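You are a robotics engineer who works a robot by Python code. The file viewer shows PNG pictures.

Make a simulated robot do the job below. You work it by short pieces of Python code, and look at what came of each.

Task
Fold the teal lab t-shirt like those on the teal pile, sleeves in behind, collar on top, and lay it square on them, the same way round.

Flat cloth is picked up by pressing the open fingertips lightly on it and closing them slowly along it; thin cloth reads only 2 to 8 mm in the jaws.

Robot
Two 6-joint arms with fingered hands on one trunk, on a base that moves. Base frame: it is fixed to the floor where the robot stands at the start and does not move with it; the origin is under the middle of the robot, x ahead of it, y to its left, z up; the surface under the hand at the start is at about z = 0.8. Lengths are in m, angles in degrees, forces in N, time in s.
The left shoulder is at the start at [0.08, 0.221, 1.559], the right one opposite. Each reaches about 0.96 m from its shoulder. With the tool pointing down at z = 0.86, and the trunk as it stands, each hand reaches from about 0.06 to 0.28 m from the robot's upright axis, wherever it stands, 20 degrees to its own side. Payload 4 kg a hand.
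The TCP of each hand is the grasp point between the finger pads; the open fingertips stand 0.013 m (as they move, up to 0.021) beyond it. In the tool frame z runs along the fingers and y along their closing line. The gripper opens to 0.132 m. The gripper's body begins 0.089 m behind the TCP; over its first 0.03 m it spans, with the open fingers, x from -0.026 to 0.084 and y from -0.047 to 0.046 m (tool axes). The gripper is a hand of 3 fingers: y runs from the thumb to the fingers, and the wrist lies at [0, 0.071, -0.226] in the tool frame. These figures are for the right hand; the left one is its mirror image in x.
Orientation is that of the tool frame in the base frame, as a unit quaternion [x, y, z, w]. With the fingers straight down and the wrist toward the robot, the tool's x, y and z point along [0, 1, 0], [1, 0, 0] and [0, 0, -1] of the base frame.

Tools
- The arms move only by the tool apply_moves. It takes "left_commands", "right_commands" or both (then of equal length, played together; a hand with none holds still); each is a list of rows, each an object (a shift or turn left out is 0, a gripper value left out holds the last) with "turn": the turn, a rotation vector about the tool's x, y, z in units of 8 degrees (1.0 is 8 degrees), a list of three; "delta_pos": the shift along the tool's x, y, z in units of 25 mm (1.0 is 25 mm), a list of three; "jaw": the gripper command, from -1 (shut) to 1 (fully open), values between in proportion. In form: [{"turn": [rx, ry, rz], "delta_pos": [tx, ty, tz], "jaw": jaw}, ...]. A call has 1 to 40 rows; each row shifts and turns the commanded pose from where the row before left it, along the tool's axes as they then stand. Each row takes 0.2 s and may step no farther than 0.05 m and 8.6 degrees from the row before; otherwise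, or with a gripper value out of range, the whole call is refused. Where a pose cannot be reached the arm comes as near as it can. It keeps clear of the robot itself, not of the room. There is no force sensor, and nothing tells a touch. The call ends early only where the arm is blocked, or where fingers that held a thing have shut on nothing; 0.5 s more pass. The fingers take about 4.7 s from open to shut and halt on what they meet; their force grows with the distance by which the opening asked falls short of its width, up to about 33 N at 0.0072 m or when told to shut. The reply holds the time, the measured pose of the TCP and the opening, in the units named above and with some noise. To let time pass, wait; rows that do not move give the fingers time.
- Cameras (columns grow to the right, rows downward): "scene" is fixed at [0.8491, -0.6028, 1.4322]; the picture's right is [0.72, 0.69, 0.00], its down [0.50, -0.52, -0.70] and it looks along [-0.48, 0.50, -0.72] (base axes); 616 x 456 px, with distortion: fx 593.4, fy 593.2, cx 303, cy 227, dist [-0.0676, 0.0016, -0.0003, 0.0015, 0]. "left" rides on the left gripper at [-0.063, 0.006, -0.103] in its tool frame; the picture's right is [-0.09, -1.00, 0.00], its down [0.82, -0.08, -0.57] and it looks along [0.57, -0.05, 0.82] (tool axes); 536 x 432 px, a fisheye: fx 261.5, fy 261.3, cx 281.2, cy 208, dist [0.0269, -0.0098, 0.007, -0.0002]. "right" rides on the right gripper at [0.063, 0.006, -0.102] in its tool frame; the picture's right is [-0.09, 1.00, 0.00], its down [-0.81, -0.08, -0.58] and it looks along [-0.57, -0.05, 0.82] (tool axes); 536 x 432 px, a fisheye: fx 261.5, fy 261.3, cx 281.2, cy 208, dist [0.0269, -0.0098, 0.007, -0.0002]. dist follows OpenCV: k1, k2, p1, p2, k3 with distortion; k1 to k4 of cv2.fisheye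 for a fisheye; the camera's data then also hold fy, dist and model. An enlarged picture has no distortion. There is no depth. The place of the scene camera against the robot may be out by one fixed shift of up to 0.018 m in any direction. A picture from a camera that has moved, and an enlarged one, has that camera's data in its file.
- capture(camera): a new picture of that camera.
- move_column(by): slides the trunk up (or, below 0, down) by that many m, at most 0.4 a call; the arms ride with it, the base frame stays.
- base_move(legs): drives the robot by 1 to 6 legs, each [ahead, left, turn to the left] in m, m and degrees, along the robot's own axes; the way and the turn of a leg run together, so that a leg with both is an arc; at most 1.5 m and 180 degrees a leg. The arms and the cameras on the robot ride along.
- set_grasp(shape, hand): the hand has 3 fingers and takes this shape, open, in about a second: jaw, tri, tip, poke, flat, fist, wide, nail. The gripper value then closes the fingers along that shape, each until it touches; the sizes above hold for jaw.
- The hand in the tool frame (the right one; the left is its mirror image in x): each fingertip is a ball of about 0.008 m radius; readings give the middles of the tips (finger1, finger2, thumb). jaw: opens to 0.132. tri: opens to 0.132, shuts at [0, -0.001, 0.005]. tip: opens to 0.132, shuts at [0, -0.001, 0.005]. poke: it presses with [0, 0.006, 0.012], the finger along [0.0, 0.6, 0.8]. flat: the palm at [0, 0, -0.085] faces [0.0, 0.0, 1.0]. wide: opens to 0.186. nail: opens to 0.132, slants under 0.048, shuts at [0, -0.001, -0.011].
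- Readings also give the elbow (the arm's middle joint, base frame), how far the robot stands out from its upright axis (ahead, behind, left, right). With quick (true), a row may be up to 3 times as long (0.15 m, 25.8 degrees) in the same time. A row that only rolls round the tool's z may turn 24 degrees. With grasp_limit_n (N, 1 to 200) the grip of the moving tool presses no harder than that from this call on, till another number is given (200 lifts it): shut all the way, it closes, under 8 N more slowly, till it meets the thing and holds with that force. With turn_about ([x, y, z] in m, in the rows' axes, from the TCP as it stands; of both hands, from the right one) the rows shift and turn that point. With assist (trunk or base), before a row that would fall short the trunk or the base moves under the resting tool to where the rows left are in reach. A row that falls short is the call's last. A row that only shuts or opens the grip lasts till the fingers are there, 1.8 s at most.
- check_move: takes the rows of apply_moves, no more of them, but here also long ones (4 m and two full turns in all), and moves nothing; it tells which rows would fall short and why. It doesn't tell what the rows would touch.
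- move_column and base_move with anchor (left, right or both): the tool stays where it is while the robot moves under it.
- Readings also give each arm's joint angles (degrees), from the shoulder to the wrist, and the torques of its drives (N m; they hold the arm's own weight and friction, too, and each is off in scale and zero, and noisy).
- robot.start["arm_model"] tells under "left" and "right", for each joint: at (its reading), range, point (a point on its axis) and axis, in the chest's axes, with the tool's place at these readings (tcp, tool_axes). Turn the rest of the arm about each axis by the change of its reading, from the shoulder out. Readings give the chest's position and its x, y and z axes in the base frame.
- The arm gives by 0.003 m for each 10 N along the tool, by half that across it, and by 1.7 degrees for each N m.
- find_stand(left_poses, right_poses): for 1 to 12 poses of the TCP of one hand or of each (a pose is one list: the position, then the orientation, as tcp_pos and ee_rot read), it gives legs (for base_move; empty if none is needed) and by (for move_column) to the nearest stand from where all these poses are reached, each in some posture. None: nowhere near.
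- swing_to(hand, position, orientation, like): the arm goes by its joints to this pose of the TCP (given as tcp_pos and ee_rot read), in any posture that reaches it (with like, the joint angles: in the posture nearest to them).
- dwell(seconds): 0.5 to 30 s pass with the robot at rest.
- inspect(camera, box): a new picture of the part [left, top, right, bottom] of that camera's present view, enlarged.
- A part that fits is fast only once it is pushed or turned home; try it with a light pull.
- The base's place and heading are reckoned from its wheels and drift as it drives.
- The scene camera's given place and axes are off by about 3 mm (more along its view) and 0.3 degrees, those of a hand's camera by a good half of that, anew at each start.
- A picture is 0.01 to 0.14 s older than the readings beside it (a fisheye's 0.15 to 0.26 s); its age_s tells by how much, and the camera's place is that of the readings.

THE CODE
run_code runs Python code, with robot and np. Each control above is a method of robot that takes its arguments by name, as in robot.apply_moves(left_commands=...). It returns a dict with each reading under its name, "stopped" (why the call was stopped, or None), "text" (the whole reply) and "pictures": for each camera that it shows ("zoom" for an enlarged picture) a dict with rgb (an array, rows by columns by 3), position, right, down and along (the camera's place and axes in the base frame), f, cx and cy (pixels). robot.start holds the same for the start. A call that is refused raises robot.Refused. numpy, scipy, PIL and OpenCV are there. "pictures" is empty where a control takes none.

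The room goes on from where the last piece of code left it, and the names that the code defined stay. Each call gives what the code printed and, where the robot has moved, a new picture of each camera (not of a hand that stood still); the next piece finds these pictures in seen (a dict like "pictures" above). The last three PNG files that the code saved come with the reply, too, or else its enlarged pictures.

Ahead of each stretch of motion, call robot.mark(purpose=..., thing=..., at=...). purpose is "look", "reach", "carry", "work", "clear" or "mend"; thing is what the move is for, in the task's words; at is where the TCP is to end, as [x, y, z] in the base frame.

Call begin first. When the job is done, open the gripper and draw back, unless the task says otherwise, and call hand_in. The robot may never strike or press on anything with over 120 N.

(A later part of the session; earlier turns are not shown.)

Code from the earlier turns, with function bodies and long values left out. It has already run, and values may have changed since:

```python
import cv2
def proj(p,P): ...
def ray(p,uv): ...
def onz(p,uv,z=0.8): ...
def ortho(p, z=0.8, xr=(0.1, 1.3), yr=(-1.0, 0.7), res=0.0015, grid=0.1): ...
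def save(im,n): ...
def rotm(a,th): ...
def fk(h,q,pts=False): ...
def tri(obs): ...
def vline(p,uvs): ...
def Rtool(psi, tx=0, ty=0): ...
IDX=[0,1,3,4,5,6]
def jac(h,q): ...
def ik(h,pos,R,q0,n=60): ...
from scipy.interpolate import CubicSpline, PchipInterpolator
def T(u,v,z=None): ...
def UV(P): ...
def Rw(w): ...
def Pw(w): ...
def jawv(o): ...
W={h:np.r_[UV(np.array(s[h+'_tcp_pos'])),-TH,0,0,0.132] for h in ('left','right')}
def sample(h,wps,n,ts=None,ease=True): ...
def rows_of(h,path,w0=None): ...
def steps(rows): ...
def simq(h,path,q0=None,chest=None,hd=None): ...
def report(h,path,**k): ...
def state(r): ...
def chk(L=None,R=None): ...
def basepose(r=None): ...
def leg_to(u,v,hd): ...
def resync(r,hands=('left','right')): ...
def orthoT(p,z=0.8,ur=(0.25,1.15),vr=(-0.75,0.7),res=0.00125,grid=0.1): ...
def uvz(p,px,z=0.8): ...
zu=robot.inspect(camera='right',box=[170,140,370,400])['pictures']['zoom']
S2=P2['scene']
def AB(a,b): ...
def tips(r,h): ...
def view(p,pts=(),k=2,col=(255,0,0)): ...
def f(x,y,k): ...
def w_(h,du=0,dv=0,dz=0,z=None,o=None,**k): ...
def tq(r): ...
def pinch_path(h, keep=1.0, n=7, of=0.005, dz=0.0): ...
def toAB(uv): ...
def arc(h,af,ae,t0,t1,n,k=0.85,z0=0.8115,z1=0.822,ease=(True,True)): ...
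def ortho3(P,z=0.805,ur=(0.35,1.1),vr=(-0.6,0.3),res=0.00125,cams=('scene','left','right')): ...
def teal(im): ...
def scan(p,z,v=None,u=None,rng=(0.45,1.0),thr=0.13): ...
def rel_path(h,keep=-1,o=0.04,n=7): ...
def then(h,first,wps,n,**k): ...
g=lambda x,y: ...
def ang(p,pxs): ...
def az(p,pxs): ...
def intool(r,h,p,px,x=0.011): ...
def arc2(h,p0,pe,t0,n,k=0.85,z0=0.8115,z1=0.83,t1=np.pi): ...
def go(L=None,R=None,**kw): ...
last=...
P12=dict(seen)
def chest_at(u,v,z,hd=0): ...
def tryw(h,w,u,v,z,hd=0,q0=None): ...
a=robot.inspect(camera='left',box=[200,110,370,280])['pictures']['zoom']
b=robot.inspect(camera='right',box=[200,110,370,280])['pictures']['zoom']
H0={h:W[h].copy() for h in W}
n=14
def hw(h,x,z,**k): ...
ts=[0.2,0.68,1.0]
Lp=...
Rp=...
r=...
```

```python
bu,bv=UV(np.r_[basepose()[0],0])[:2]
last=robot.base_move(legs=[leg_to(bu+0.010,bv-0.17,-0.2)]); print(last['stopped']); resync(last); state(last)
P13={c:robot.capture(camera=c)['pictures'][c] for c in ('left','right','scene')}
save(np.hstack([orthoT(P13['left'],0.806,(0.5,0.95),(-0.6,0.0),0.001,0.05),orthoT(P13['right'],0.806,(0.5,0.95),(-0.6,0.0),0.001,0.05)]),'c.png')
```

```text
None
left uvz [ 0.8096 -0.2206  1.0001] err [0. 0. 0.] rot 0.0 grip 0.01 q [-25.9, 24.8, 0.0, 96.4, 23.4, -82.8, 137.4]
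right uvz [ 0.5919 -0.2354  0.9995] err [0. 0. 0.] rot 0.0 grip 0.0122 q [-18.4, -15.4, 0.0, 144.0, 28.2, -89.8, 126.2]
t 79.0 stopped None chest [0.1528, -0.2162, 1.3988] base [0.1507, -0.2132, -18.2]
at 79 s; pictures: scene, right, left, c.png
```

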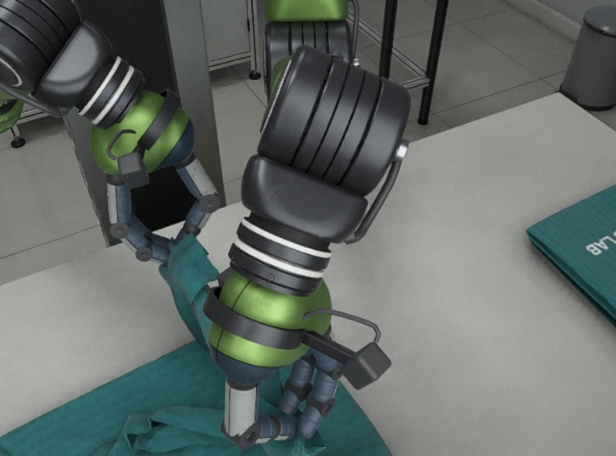

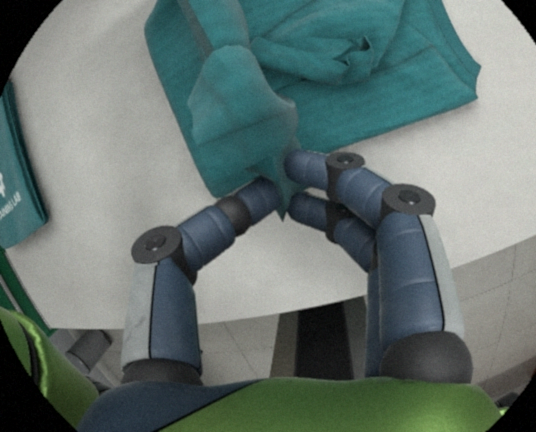

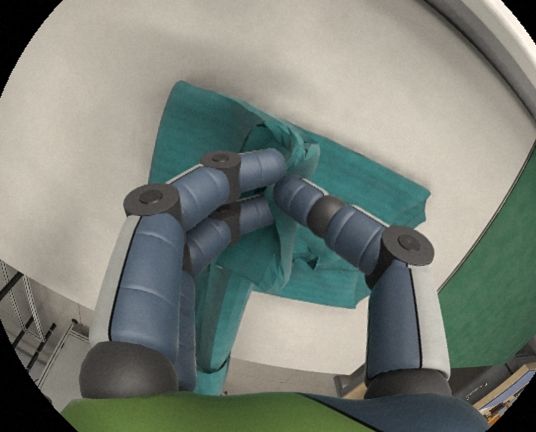

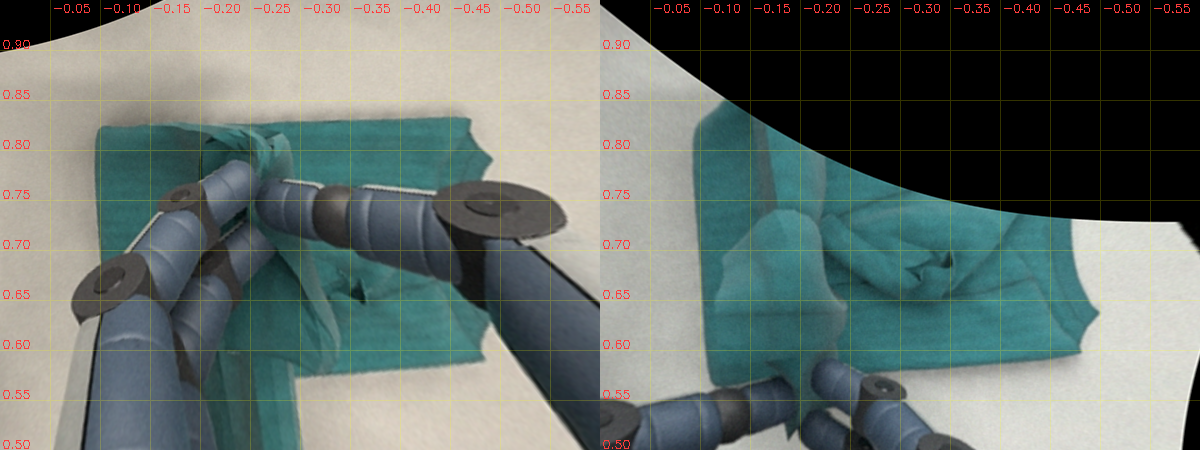

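```python
n=13; ts=[0.5,1.0]
Lp=sample('left',[w_('left',u=0.816,v=-0.315,z=0.935,psi=115,lu=9,lv=-3),w_('left',u=0.822,v=-0.398,z=0.85,psi=118,lu=9,lv=-7)],n,ts=ts)
Rp=sample('right',[w_('right',u=0.598,v=-0.328,z=0.935,psi=-102,lu=12,lv=0),w_('right',u=0.604,v=-0.409,z=0.85,psi=-98,lu=5,lv=0)],n,ts=ts)
chk(Lp,Rp)
if robot.check_move(left_commands=rows_of('left',Lp),right_commands=rows_of('right',Rp))['text'].startswith('every'):
    r=go(Lp,Rp)
    P14={c:robot.capture(camera=c)['pictures'][c] for c in ('left','right','scene')}
    save(np.hstack([orthoT(P14['left'],0.81,(0.5,0.95),(-0.6,0.0),0.001,0.05),orthoT(P14['right'],0.81,(0.5,0.95),(-0.6,0.0),0.001,0.05)]),'c.png')
    save(orthoT(P14['scene'],0.812,(0.5,0.95),(-0.6,0.0),0.001,0.05),'d.png')
```

```text
L (np.float64(0.0228), np.float64(1.2))
left bad rows [] min [-39.  25.  46.  20. -82. 138.] max [-26.  38.  95.  24. -38. 145.] maxstep 6.5
R (np.float64(0.0226), np.float64(1.61))
right bad rows [] min [ -17.  -17.  116.   29. -105.   88.] max [ 20. -11. 143.  43. -90. 125.] maxstep 4.5
every row is in reach
left fingertips at the last pose, as now bent (base frame): [[0.665, -0.628, 0.848], [0.641, -0.632, 0.846], [0.655, -0.642, 0.851]]
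right fingertips at the last pose, as now bent (base frame): [[0.45, -0.593, 0.849], [0.429, -0.581, 0.847], [0.447, -0.571, 0.851]]
left uvz [ 0.8222 -0.3972  0.8496] err [ 0.0002  0.0008 -0.0004] rot 0.2 grip 0.01 q [-39.1, 37.1, 0.0, 48.6, 23.3, -39.0, 143.1]
right uvz [ 0.604  -0.4079  0.8507] err [0.     0.0011 0.0007] rot 0.2 grip 0.0122 q [20.0, -12.1, 0.0, 117.0, 42.4, -105.2, 87.7]
t 82.3 stopped None chest [0.1531, -0.2155, 1.3988] base [0.1507, -0.2131, -18.2]
at 83 s; pictures: scene, right, left, c.png, d.png
```

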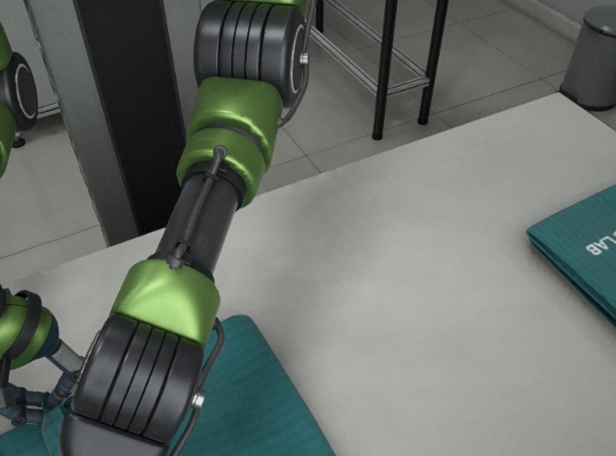

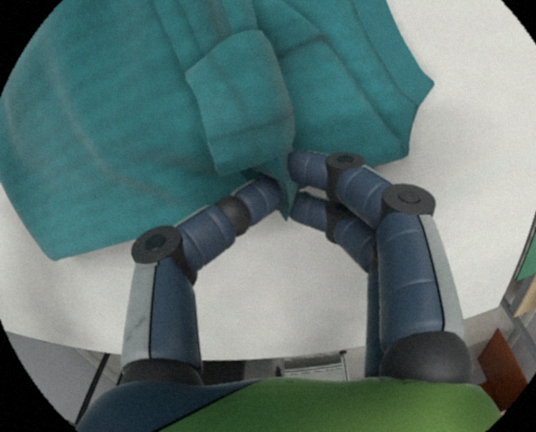

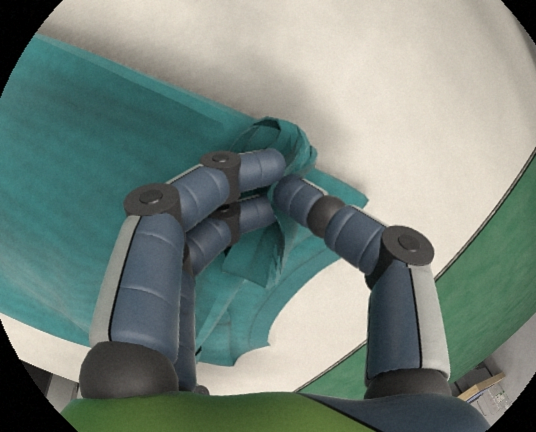

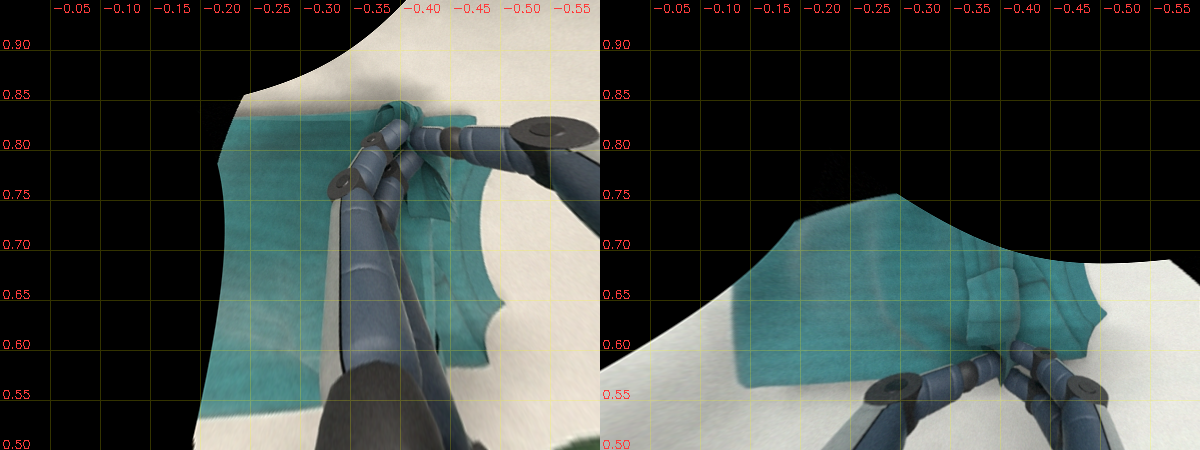

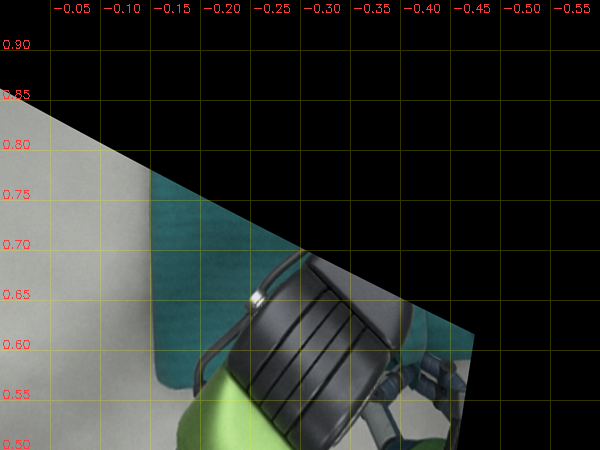

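```python
print('cabinet foot',uvz(zu,[f(412,610,1.5),f(425,625,1.5)],0.0),'cart leg',uvz(S2,[(378,138),(424,123)],0.0))
def opn(h,dv):
    return np.array([w_(h,dz=z_,dv=d,o=o_) for d,z_,o_ in ((0,-0.005,0),(0,-0.009,0.016),(dv*0.3,-0.009,0.022),(dv*0.6,-0.008,0.028),(dv,-0.004,0.033))])
n=19
Lp=then('left',opn('left',-0.012),[w_('left',dv=-0.014,z=0.885,o=0.04,psi=116),w_('left',u=0.765,v=-0.26,z=0.915,psi=108,lu=3,lv=-6,o=0.04),w_('left',u=0.62,v=-0.15,z=0.895,psi=98,lu=0,lv=-9,o=0.04),w_('left',u=0.588,v=-0.152,z=0.87,psi=95,lu=0,lv=-10,o=0.04)],n,ts=[0.15,0.42,0.78,1])
Rp=then('right',opn('right',-0.012),[w_('right',dv=-0.014,z=0.885,o=0.04,psi=-98,lu=7),w_('right',u=0.625,v=-0.41,z=0.90,psi=-96,lu=8,lv=-2,o=0.04),w_('right',u=0.765,v=-0.27,z=0.90,psi=-88,lu=4,lv=-8,o=0.04),w_('right',u=0.80,v=-0.15,z=0.87,psi=-84,lu=0,lv=-10,o=0.04)],n,ts=[0.15,0.38,0.74,1])
chk(Lp,Rp)
robot.mark(purpose='reach',thing='teal lab t-shirt: the two corners of the half fold',at=T(0.80,-0.16,0.82).tolist())
if robot.check_move(left_commands=rows_of('left',Lp),right_commands=rows_of('right',Rp))['text'].startswith('every'):
    r=go(Lp,Rp)
    P15={c:robot.capture(camera=c)['pictures'][c] for c in ('left','right','scene')}
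    save(np.hstack([orthoT(P15['left'],0.812,(0.5,0.95),(-0.6,0.0),0.001,0.05),orthoT(P15['right'],0.812,(0.5,0.95),(-0.6,0.0),0.001,0.05)]),'c.png')
```

```text
cabinet foot [[ 0.0266  1.9409]
 [-0.0348  2.0019]] cart leg [[-0.5284  0.8354]
 [-0.526   1.0566]]
L (np.float64(0.0489), np.float64(2.67))
left bad rows [] min [-40. -10.  41.  22. -86. 119.] max [-19.  41. 116.  45. -35. 144.] maxstep 10.7
R (np.float64(0.0408), np.float64(2.19))
right bad rows [] min [ -20.  -12.   71.   29. -110.   86.] max [ 23.  28. 122.  44. -92. 108.] maxstep 6.0
every row is in reach
left fingertips at the last pose, as now bent (base frame): [[0.523, -0.326, 0.866], [0.5, -0.32, 0.867], [0.509, -0.334, 0.872]]
right fingertips at the last pose, as now bent (base frame): [[0.721, -0.408, 0.869], [0.698, -0.402, 0.87], [0.713, -0.388, 0.869]]
left uvz [ 0.5881 -0.1498  0.87  ] err [0.0001 0.0022 0.    ] rot 0.2 grip 0.0392 q [-20.8, -10.3, 0.0, 116.4, 44.3, -82.4, 119.5]
right uvz [ 0.8003 -0.1484  0.8709] err [0.0003 0.0016 0.0009] rot 0.1 grip 0.0381 q [-20.7, 27.5, 0.0, 72.6, 29.2, -92.2, 108.4]
t 90.1 stopped None chest [0.1539, -0.2137, 1.3988] base [0.1507, -0.2131, -18.2]
at 90 s; pictures: scene, right, left, c.png
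```

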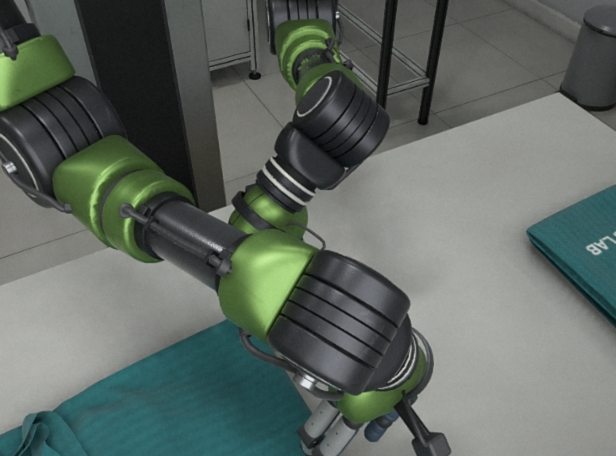

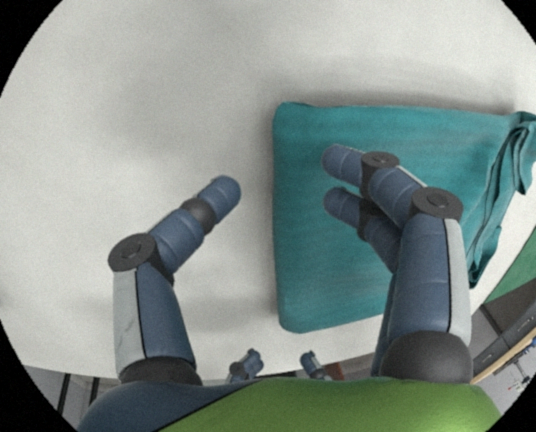

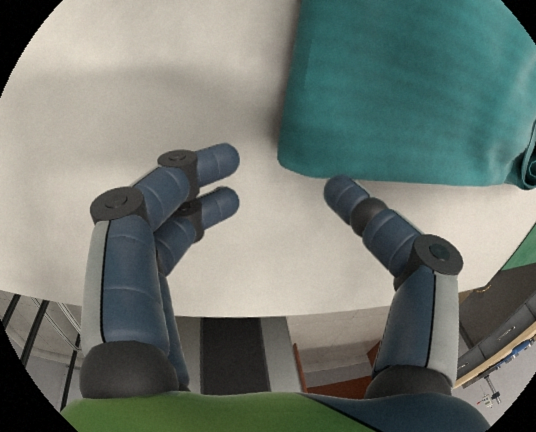

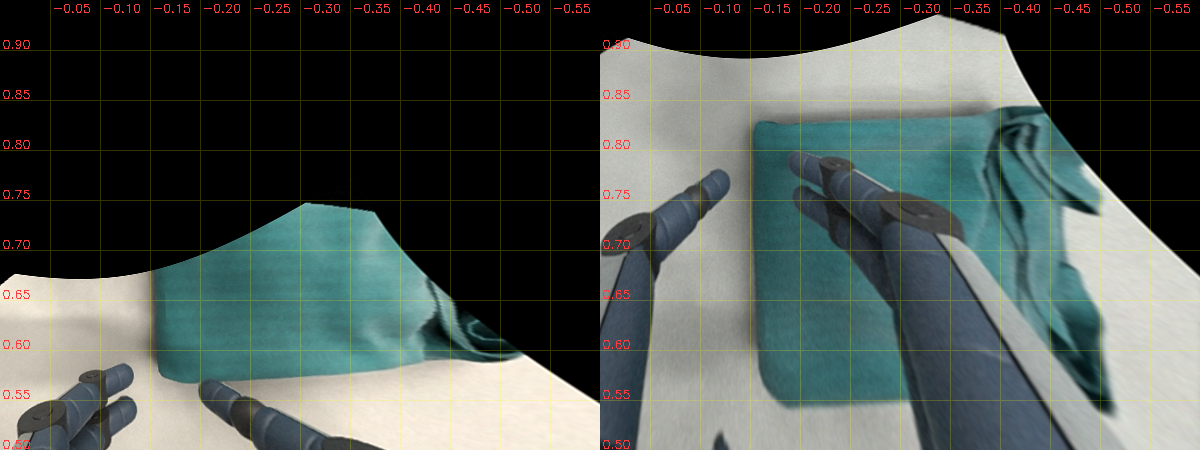

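```python
print('near corner',UV(tri([(P15['left'],(290,168)),(P15['right'],(290,330))])[0]))
def pair(mu,mv,z,phi,hs,lo,ro,o=0.0):
    d=np.array([np.cos(np.radians(phi)),np.sin(np.radians(phi))])*hs
    return np.array([mu-d[0],mv-d[1],z,*lo,o]),np.array([mu+d[0],mv+d[1],z,*ro,o])
def seq(name,wps,b,q):
    for h,i in (('left',0),('right',1)):
        A=np.array([w[i] for w in wps]); path=PchipInterpolator(np.arange(len(A)),A)(np.linspace(0,len(A)-1,6*len(A)))
        Q,OK=simq(h,path,q0=q[h],**chest_at(*b)); q[h]=Q[-1]
        print(name,h,'bad',np.where(~OK)[0].tolist(),'min',Q.min(0)[IDX].round(0),'max',Q.max(0)[IDX].round(0),'end',Q[-1][IDX].round(0),'step',np.abs(np.diff(Q,axis=0)).max().round(0))
q={h:last[h+'_joint angles'] for h in W}
hs=0.106
lift=[pair(0.696,-0.183,1.0,1,hs,(95,0,-10),(-84,0,-10)),pair(0.71,-0.19,1.10,-12,hs,(85,15,-20),(-95,10,-15)),pair(0.74,-0.195,1.19,-45,hs,(55,40,-25),(-123,22,-15)),pair(0.78,-0.195,1.23,-89.3,hs,(15,60,0),(-155,32,0))]
seq('lift',lift,(0.21,-0.153,1.58),q)
lay=[pair(0.67,0.382,1.23,-89.3,hs,(15,60,0),(-155,32,0)),pair(0.88,0.382,1.225,-89.3,hs,(15,62,0),(-155,38,0)),pair(1.01,0.382,1.20,-89.3,hs,(15,68,0),(-155,45,0)),pair(0.84,0.382,1.05,-89.3,hs,(15,55,0),(-155,35,0)),pair(0.65,0.382,0.86,-89.3,hs,(15,45,0),(-155,25,0))]
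for b in ((0.10,0.42,1.58),(0.10,0.42,1.52)):
    print(b); qq=dict(q); seq('lay',lay,b,qq)
```

```text
near corner [ 0.57718199 -0.16812775  0.82184461]
lift left bad [] min [ -26.  -14.  105.    1. -107.   33.] max [ -9.   5. 132.  56. -72. 118.] end [ -23.    5.  125.    1. -107.   33.] step 10.0
lift right bad [] min [-18.  -1.  65.   9. -91. 101.] max [ -7.  26. 130.  30. -59. 158.] end [ -7.  -1. 130.  10. -59. 158.] step 5.0
(0.1, 0.42, 1.58)
lay left bad [] min [ -23.    5.   40.    1. -107.   20.] max [-12.  51. 125.   8. -61.  33.] end [-21.   5.  67.   8. -63.  29.] step 7.0
lay right bad [] min [ -8.  -3.  49.  10. -59. 101.] max [ -4.  43. 130.  64. -10. 158.] end [ -8.  -3.  70.  64. -10. 101.] step 13.0
(0.1, 0.42, 1.52)
lay left bad [0, 1] min [ -23.    2.   50.    1. -115.   21.] max [-12.  51. 130.   7. -71.  33.] end [-21.   2.  81.   7. -74.  31.] step 7.0
lay right bad [] min [ -8.  -7.  59.   9. -70. 132.] max [ -4.  44. 135.  31. -17. 160.] end [ -8.  -7.  85.  30. -17. 135.] step 6.0
at 90 s; pictures: none, as the robot has not moved
```

```python
Lp=sample('left',[w_('left',u=0.594,v=-0.170,z=0.835,o=0.036,lv=-11,psi=93),w_('left',u=0.594,v=-0.172,z=0.8165,o=0.036,lv=-11,psi=93)],6)
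Rp=sample('right',[w_('right',u=0.800,v=-0.165,z=0.835,o=0.036,lv=-11,psi=-86),w_('right',u=0.800,v=-0.167,z=0.8165,o=0.036,lv=-11,psi=-86)],6)
r=go(Lp,Rp)
a=robot.inspect(camera='left',box=[190,100,380,290])['pictures']['zoom']
b=robot.inspect(camera='right',box=[190,100,380,290])['pictures']['zoom']
save(np.hstack([a['rgb'],b['rgb']]),'a.png')
for h in W: print(h,UV(tips(last,h)).round(4))
```

```text
left uvz [ 0.5942 -0.1698  0.8188] err [0.0002 0.0022 0.0023] rot 0.3 grip 0.0359 q [-22.9, -9.0, 0.0, 106.1, 46.4, -75.2, 112.6]
right uvz [ 0.8005 -0.1658  0.8196] err [0.0005 0.0012 0.0031] rot 0.3 grip 0.0355 q [-19.5, 26.2, 0.0, 66.1, 28.1, -84.8, 105.2]
t 91.9 stopped None chest [0.1527, -0.213, 1.399] base [0.1507, -0.2131, -18.2]
left [[ 0.6043 -0.1452  0.8092]
 [ 0.581  -0.1461  0.8091]
 [ 0.5957 -0.1965  0.8192]]
right [[ 0.8146 -0.1924  0.8189]
 [ 0.7907 -0.1936  0.8183]
 [ 0.7982 -0.1405  0.8107]]
at 92 s; pictures: scene, right, left, a.png
```

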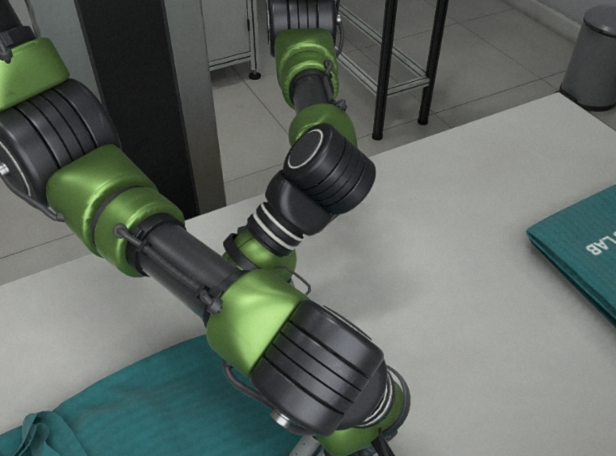

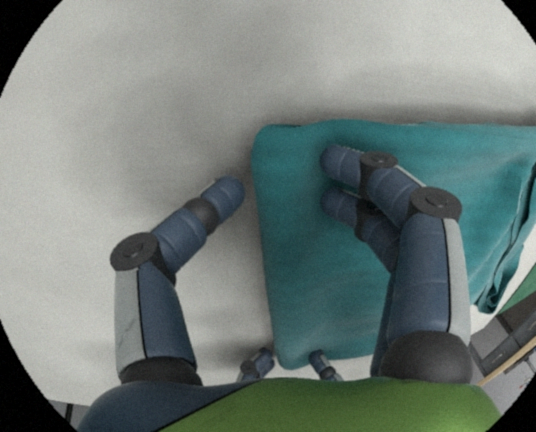

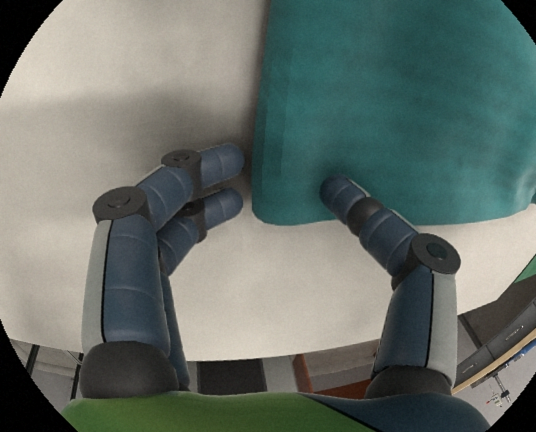

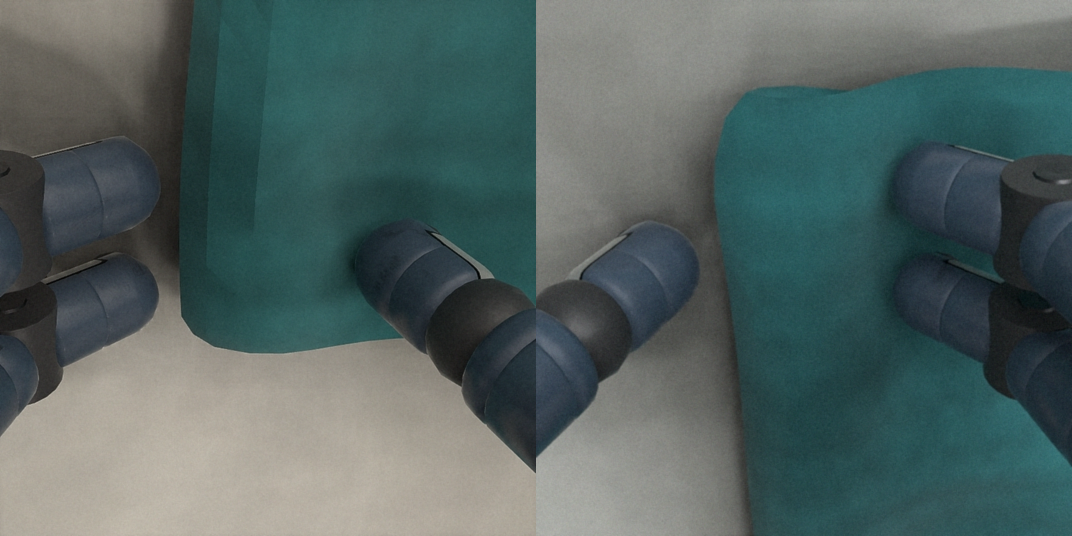

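```python
Lp=pinch_path('left',keep=1,n=6,of=0.002,dz=0.0015)[:-1];Rp=pinch_path('right',keep=-1,n=6,of=0.002,dz=0.0015)[:-1]
r=go(Lp,Rp); tq(r)
a=robot.inspect(camera='left',box=[190,100,380,290])['pictures']['zoom']
b=robot.inspect(camera='right',box=[190,100,380,290])['pictures']['zoom']
save(np.hstack([a['rgb'],b['rgb']]),'a.png')
```

```text
left uvz [ 0.5948 -0.1869  0.8193] err [-0.0002  0.002   0.0013] rot 0.3 grip 0.0166 q [-25.6, -7.9, 0.0, 105.1, 45.6, -73.4, 114.6]
right uvz [ 0.8019 -0.1826  0.8209] err [0.0007 0.0014 0.0029] rot 0.4 grip 0.0163 q [-17.7, 25.4, 0.0, 67.7, 28.3, -86.2, 104.0]
t 94.5 stopped None chest [0.1532, -0.213, 1.3989] base [0.1507, -0.2131, -18.2]
left [-1.32, 4.58, -0.76, 4.43, 0.44, -0.02, 0.13] [[-0.012, 0.0119, 0.0028], [0.012, 0.011, 0.0029], [0.0001, -0.0087, -0.0002]]
right [2.1, 23.93, 0.69, 5.3, -0.21, 0.14, -0.48] [[0.0119, 0.0113, 0.0027], [-0.0119, 0.0118, 0.0036], [0.0003, -0.0078, -0.0013]]
at 95 s; pictures: scene, right, left, a.png
```

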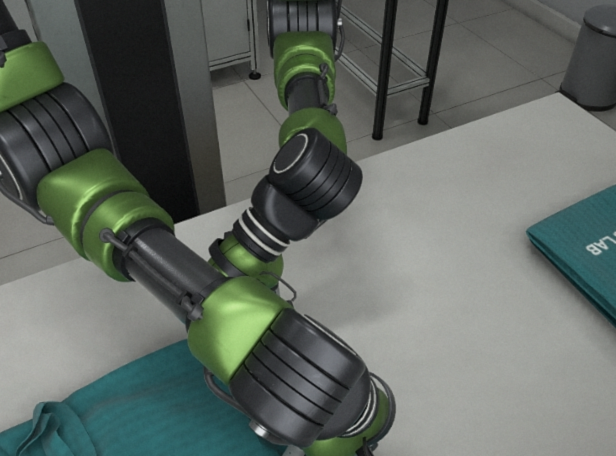

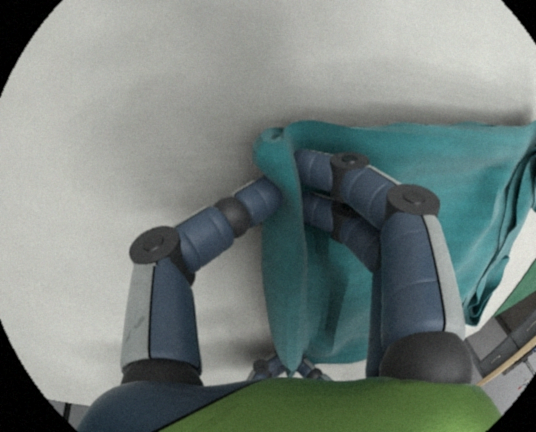

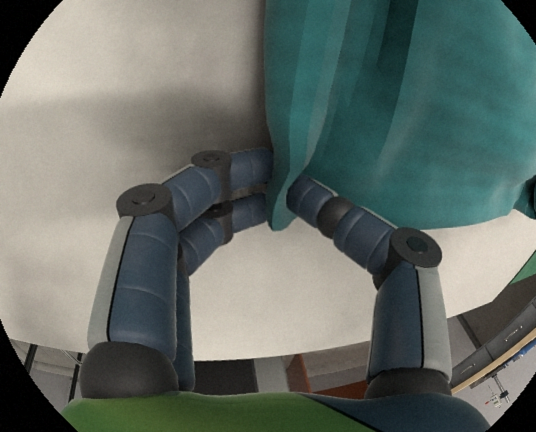

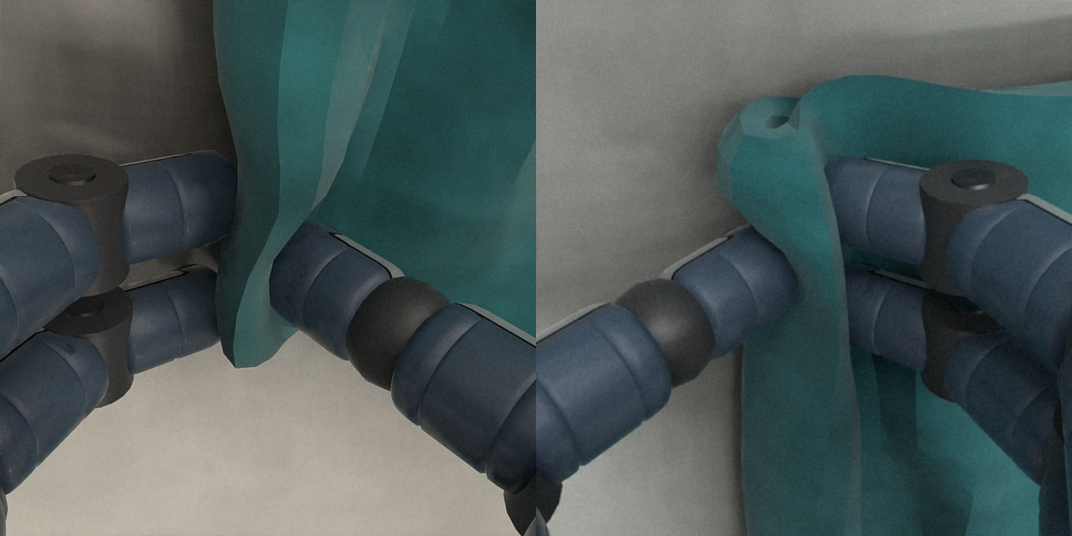

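```python
robot.mark(purpose='carry',thing='folded teal lab t-shirt: onto the teal pile',at=T(0.65,0.28,0.86).tolist())
last=robot.move_column(by=0.18); resync(last); state(last); print(W)
```

```text
left uvz [ 0.5948 -0.1874  0.9969] err [0. 0. 0.] rot 0.0 grip 0.0166 q [-25.6, -8.0, 0.0, 104.8, 45.7, -73.1, 114.4]
right uvz [ 0.8014 -0.1837  0.9982] err [0. 0. 0.] rot 0.0 grip 0.0163 q [-17.7, 25.3, 0.0, 67.3, 28.2, -86.1, 103.9]
t 97.2 stopped None chest [0.154, -0.214, 1.579] base [0.1507, -0.2131, -18.2]
{'left': array([  0.59478454,  -0.18735386,   0.9969    ,  93.02153342,
         0.21032722, -10.94528827,   0.        ]), 'right': array([ 8.01403754e-01, -1.83704009e-01,  9.98200000e-01, -8.60500104e+01,
        7.37728166e-02, -1.09882329e+01,  0.00000000e+00])}
at 97 s; pictures: scene, right, left
```

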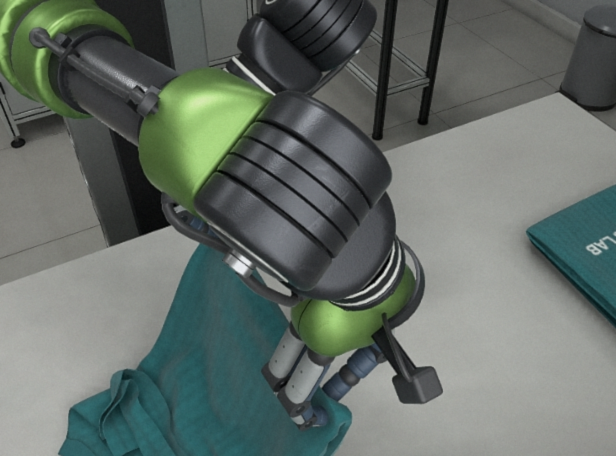

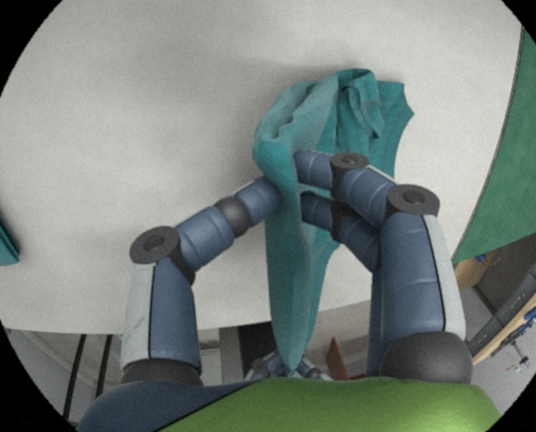

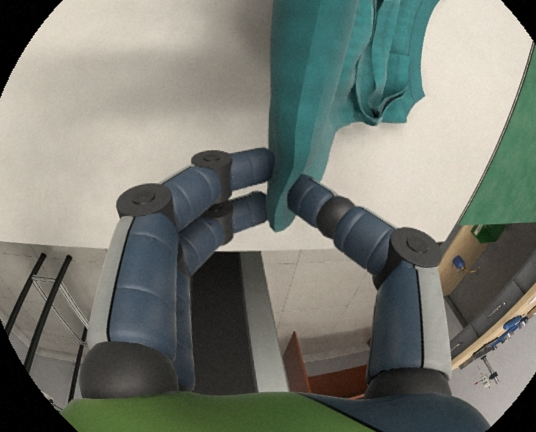

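```python
hs=0.1035
lift=[pair(0.70,-0.188,1.09,-4,hs,(90,10,-17),(-90,6,-14)),pair(0.715,-0.19,1.165,-22,hs,(76,26,-25),(-105,14,-16)),pair(0.745,-0.192,1.21,-55,hs,(47,46,-20),(-131,24,-11)),pair(0.78,-0.192,1.225,-89.3,hs,(15,60,0),(-155,32,0))]
n=26; ts=[0.2,0.44,0.72,1.0]
Lp=sample('left',[w[0] for w in lift],n,ts=ts);Rp=sample('right',[w[1] for w in lift],n,ts=ts)
print('sep',np.linalg.norm(Lp[:,:3]-Rp[:,:3],axis=1).round(3))
chk(Lp,Rp)
if robot.check_move(left_commands=rows_of('left',Lp),right_commands=rows_of('right',Rp))['text'].startswith('every'): r=go(Lp,Rp)
```

```text
sep [0.207 0.207 0.207 0.207 0.207 0.207 0.207 0.207 0.207 0.207 0.207 0.207
 0.206 0.206 0.206 0.206 0.207 0.207 0.206 0.205 0.205 0.205 0.205 0.206
 0.207 0.207]
L (np.float64(0.0204), np.float64(7.61))
left bad rows [] min [ -25.  -15.  105.    1. -107.   33.] max [-10.   5. 134.  57. -73. 115.] maxstep 7.6
R (np.float64(0.0201), np.float64(4.9))
right bad rows [] min [-18.  -2.  67.   9. -96. 104.] max [ -8.  26. 129.  28. -58. 159.] maxstep 4.5
every row is in reach
left fingertips at the last pose, as now bent (base frame): [[0.717, -0.343, 1.236], [0.722, -0.32, 1.23], [0.706, -0.332, 1.218]]
right fingertips at the last pose, as now bent (base frame): [[0.639, -0.542, 1.22], [0.638, -0.518, 1.214], [0.654, -0.526, 1.23]]
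left uvz [ 0.7795 -0.0887  1.2255] err [ 0.0008 -0.0002  0.0005] rot 0.4 grip 0.0148 q [-22.7, 4.4, 0.0, 125.6, 1.5, -106.9, 33.0]
right uvz [ 0.7821 -0.2955  1.2257] err [ 0.0008 -0.      0.0007] rot 0.3 grip 0.0155 q [-9.0, -2.0, 0.0, 130.0, 8.2, -58.2, 159.0]
t 103.8 stopped None chest [0.1537, -0.2142, 1.579] base [0.1507, -0.2131, -18.2]
at 104 s; pictures: scene, right, left
```

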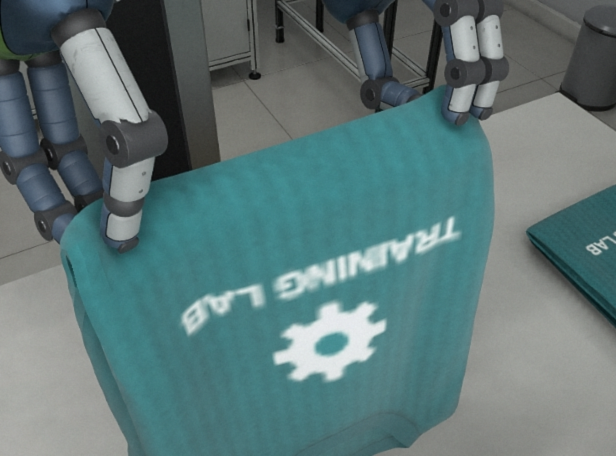

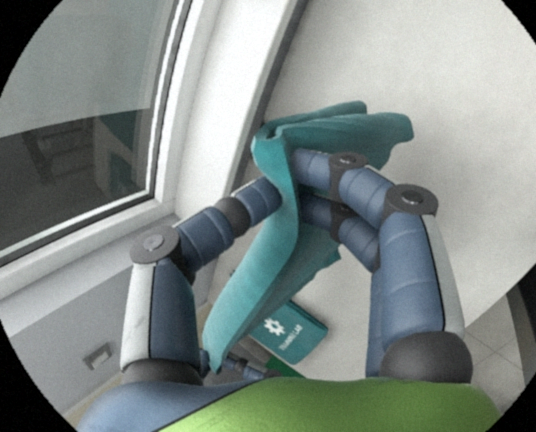

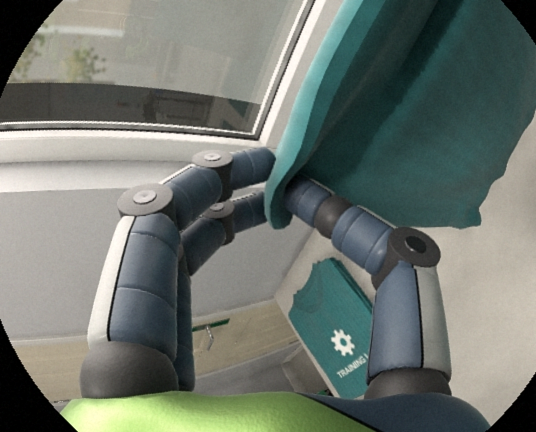

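```python
P16=dict(seen)
def orthoV(p,u0,vr,zr,res=0.0008,grid=0.05):
    zs_=np.arange(zr[1],zr[0],-res); vs=np.arange(vr[1],vr[0],-res); Z,V=np.meshgrid(zs_,vs,indexing='ij'); xy=T(np.full_like(V,u0),V)
    uv=proj(p,np.stack([xy[0],xy[1],Z],-1)).astype(np.float32); im=cv2.remap(np.ascontiguousarray(p['rgb']),uv[...,0],uv[...,1],cv2.INTER_CUBIC); ov=im.copy()
    gz=np.arange(np.ceil(zr[0]/grid)*grid,zr[1],grid); gv=np.arange(np.ceil(vr[0]/grid)*grid,vr[1],grid)
    for z in gz: r_=int(round((zr[1]-z)/res)); cv2.line(ov,(0,r_),(im.shape[1],r_),(255,255,0),1)
    for v in gv: c_=int(round((vr[1]-v)/res)); cv2.line(ov,(c_,0),(c_,im.shape[0]),(255,255,0),1)
    im=cv2.addWeighted(im,0.8,ov,0.2,0)
    for z in gz: cv2.putText(im,f'{z:.2f}',(2,int(round((zr[1]-z)/res))-2),0,0.4,(255,60,60),1)
    for v in gv: cv2.putText(im,f'{v:.2f}',(int(round((vr[1]-v)/res))+2,12),0,0.4,(255,60,60),1)
    return im
def onu(p,px,u0):
    D=UV(ray(p,px)); o=UV(p['position']); return (o+D*((u0-o[0])/D[:,0])[:,None]).round(3)
zl=robot.inspect(camera='left',box=[280,0,536,260])['pictures']['zoom']
zr_=robot.inspect(camera='right',box=[230,60,440,290])['pictures']['zoom']
save(np.hstack([orthoV(P16['scene'],0.785,(-0.38,0.0),(0.8,1.3)),orthoV(zl,0.765,(-0.38,0.0),(0.8,1.3))]),'a.png')
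save(np.hstack([zl['rgb'],zr_['rgb']]),'b.png')
print('fitting',onu(P16['right'],[(84,360),(105,345),(112,355),(93,368)],1.08))
```

```text
fitting [[1.08  0.398 1.331]
 [1.08  0.397 1.254]
 [1.08  0.488 1.247]
 [1.08  0.482 1.323]]
at 106 s; pictures: a.png, b.png
```

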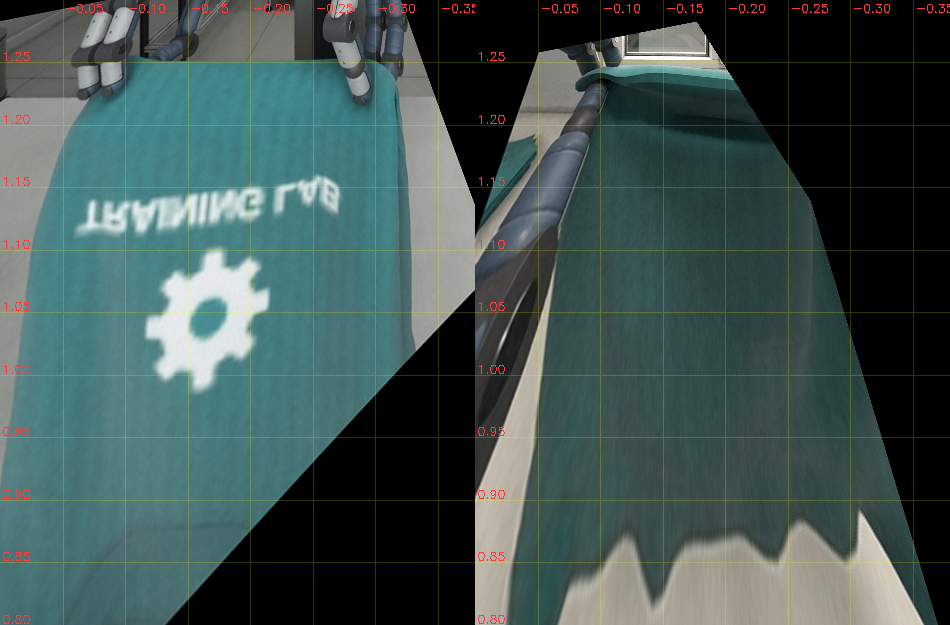

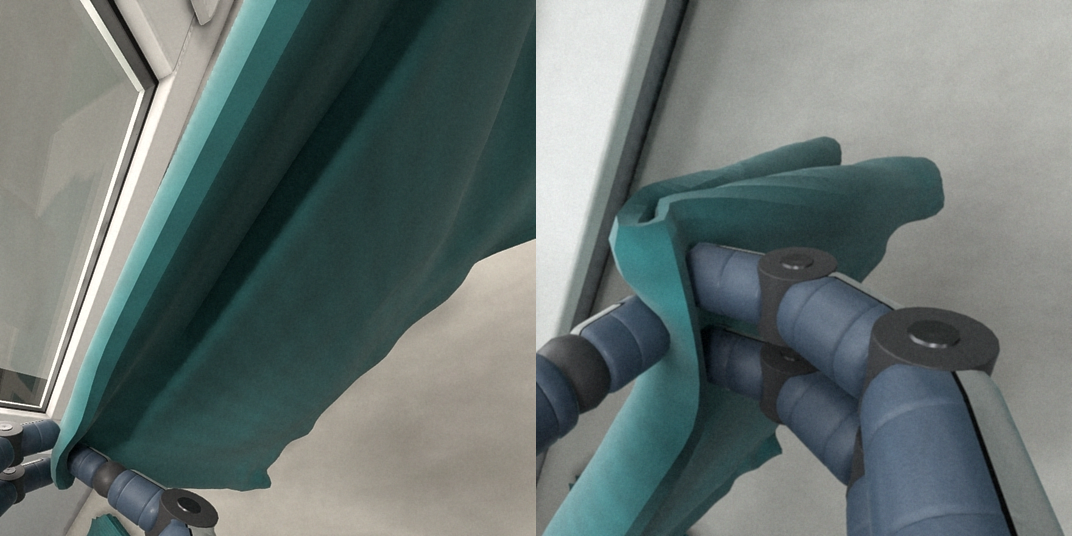

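```python
print('hem left',[ (UV(X).round(3),np.round(e,4)) for X,e in [tri([(zl,(268,487)),(zr_,(781-536,452))])]])
for z in (0.88,0.90,0.92): print(z,'R hem corner',uvz(zr_,[(940-536,185),(835-536,145)],z).tolist(),'L hem',uvz(zl,[(268,487),(290,437),(475,262),(535,240)],z).tolist(),'scene shoulder/collar',uvz(P16['scene'],[(456,412),(406,447),(130,450)],z).tolist())
zs2=robot.inspect(camera='scene',box=[300,330,500,456])['pictures']['zoom']
```

```text
hem left [(array([ 0.736, -0.075,  0.937]), array([0.0004, 0.0004]))]
0.88 R hem corner [[0.7509, -0.3249], [0.837, -0.3191]] L hem [[0.7412, -0.0641], [0.7673, -0.1307], [0.7671, -0.3128], [0.7495, -0.3274]] scene shoulder/collar [[0.8229, -0.0374], [0.8294, -0.1024], [0.7093, -0.3393]]
0.9 R hem corner [[0.7506, -0.3262], [0.8329, -0.3207]] L hem [[0.7393, -0.0681], [0.7642, -0.1315], [0.764, -0.3048], [0.7472, -0.3188]] scene shoulder/collar [[0.8292, -0.047], [0.8354, -0.1096], [0.7197, -0.3379]]
0.92 R hem corner [[0.7504, -0.3275], [0.8288, -0.3223]] L hem [[0.7374, -0.0721], [0.7611, -0.1323], [0.7609, -0.2969], [0.745, -0.3101]] scene shoulder/collar [[0.8355, -0.0566], [0.8415, -0.1169], [0.7301, -0.3366]]
at 106 s; pictures: 163_zoom.png
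```

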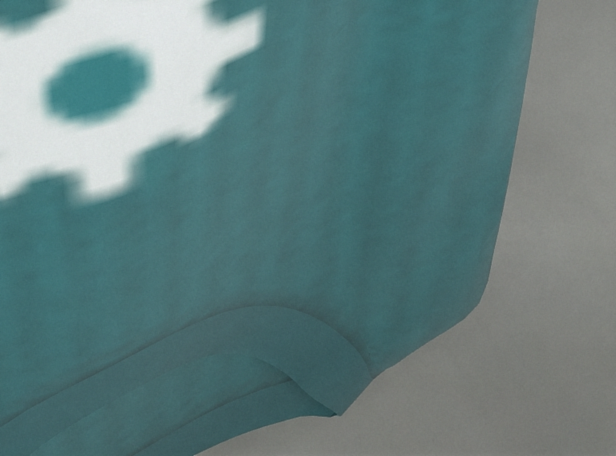

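```python
last=robot.base_move(legs=[leg_to(0.10,0.40,0.0)]); print(last['stopped']); resync(last); state(last)
P17={c:robot.capture(camera=c)['pictures'][c] for c in ('left','right','scene')}
save(np.hstack([orthoT(P17['left'],0.835,(0.5,1.1),(0.1,0.7),0.001,0.05),orthoT(P17['right'],0.835,(0.5,1.1),(0.1,0.7),0.001,0.05)]),'c.png')
```

```text
None
left uvz [0.6702 0.4599 1.2255] err [0. 0. 0.] rot 0.0 grip 0.0148 q [-22.7, 4.4, 0.0, 125.6, 1.5, -106.9, 33.0]
right uvz [0.6724 0.2529 1.2252] err [0. 0. 0.] rot 0.0 grip 0.0155 q [-9.0, -2.0, 0.0, 130.0, 8.3, -58.3, 159.1]
t 109.3 stopped None chest [0.224, 0.3401, 1.5789] base [0.2194, 0.3435, -18.5]
at 110 s; pictures: scene, right, left, c.png
```

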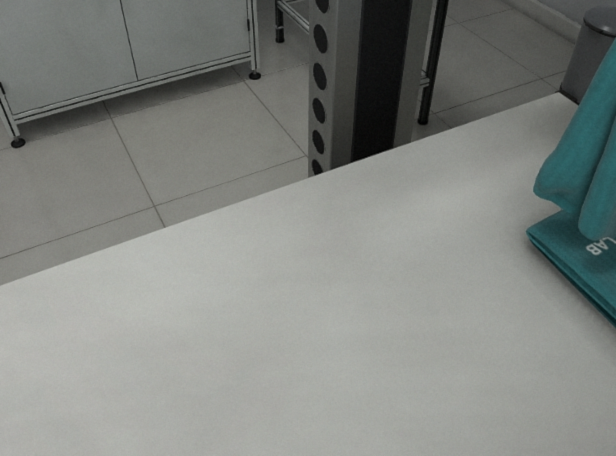

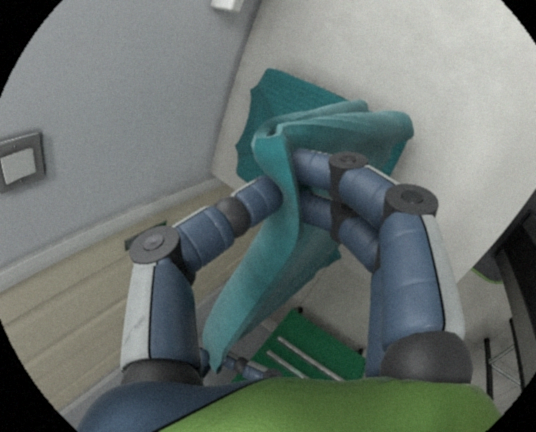

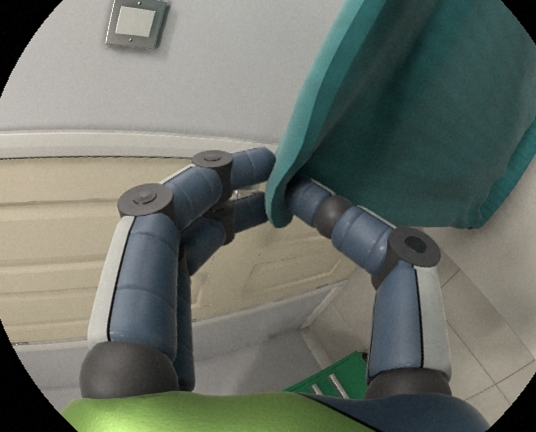

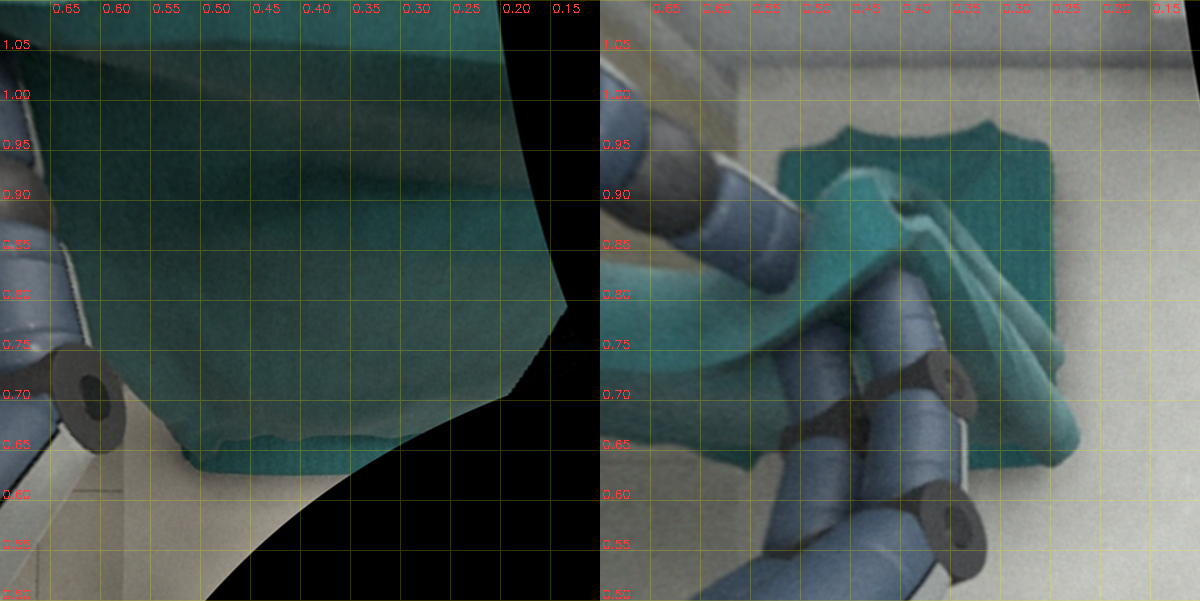

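```python
X,e=tri([(P17['right'],(17,165)),(P17['left'],(135,21))]); print('switch',UV(X),e)
X,e=tri([(P17['right'],(408,130)),(P17['scene'],(537,192))]); print('hem R',UV(X),e)
X,e=tri([(P17['right'],(364,104)),(P17['scene'],(583,238))]); print('shoulder R',UV(X),e)
PH=-88.9
out=[pair(0.86,0.378,1.225,PH,hs,(15,64,0),(-155,40,0)),pair(1.005,0.386,1.225,PH,hs,(15,70,0),(-155,50,0))]
n=17; ts=[0.56,1.0]
Lp=sample('left',[w[0] for w in out],n,ts=ts);Rp=sample('right',[w[1] for w in out],n,ts=ts)
chk(Lp,Rp)
q={'left':simq('left',Lp)[0][-1],'right':simq('right',Rp)[0][-1]}
lay=[pair(1.005,0.386,1.14,PH,hs,(15,70,0),(-155,50,0)),pair(0.95,0.385,1.115,PH,hs,(15,66,0),(-155,45,0)),pair(0.8,0.383,0.995,PH,hs,(15,56,0),(-155,36,0)),pair(0.65,0.380,0.865,PH,hs,(12,48,0),(-155,28,0))]
seq('lay',lay,(0.099,0.395,1.494),q)
```

```text
switch [1.05284726 0.41783591 1.29376942] [np.float64(0.0003563516208182487), np.float64(0.0003563516208179512)]
hem R [0.64004896 0.23123765 0.91560996] [np.float64(0.0019436970779325392), np.float64(0.001943697077932965)]
shoulder R [0.72139879 0.23120493 0.90583244] [np.float64(0.0006865391328039527), np.float64(0.0006865391328038892)]
L (np.float64(0.0234), np.float64(1.02))
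left bad rows [] min [ -22.    5.   51.    2. -107.   18.] max [-10.  47. 124.   5. -67.  33.] maxstep 7.0
R (np.float64(0.0237), np.float64(1.67))
right bad rows [] min [ -9.  -1.  56.   9. -58. 118.] max [ -7.  41. 128.  43. -12. 159.] maxstep 8.5
every row is in reach
left fingertips at the last pose, as now bent (base frame): [[1.111, 0.138, 1.237], [1.116, 0.16, 1.23], [1.104, 0.147, 1.218]]
right fingertips at the last pose, as now bent (base frame): [[1.039, -0.064, 1.22], [1.04, -0.041, 1.211], [1.049, -0.047, 1.232]]
lay left bad [] min [-19.  -2.  51.   5. -83.  18.] max [-10.  47.  90.   6. -66.  27.] end [-19.  -2.  89.   5. -77.  27.] step 3.0
lay right bad [] min [-13.  -8.  55.  15. -25. 116.] max [ -7.  41.  91.  45. -12. 152.] end [-13.  -8.  90.  15. -17. 152.] step 3.0
at 111 s; pictures: scene
```

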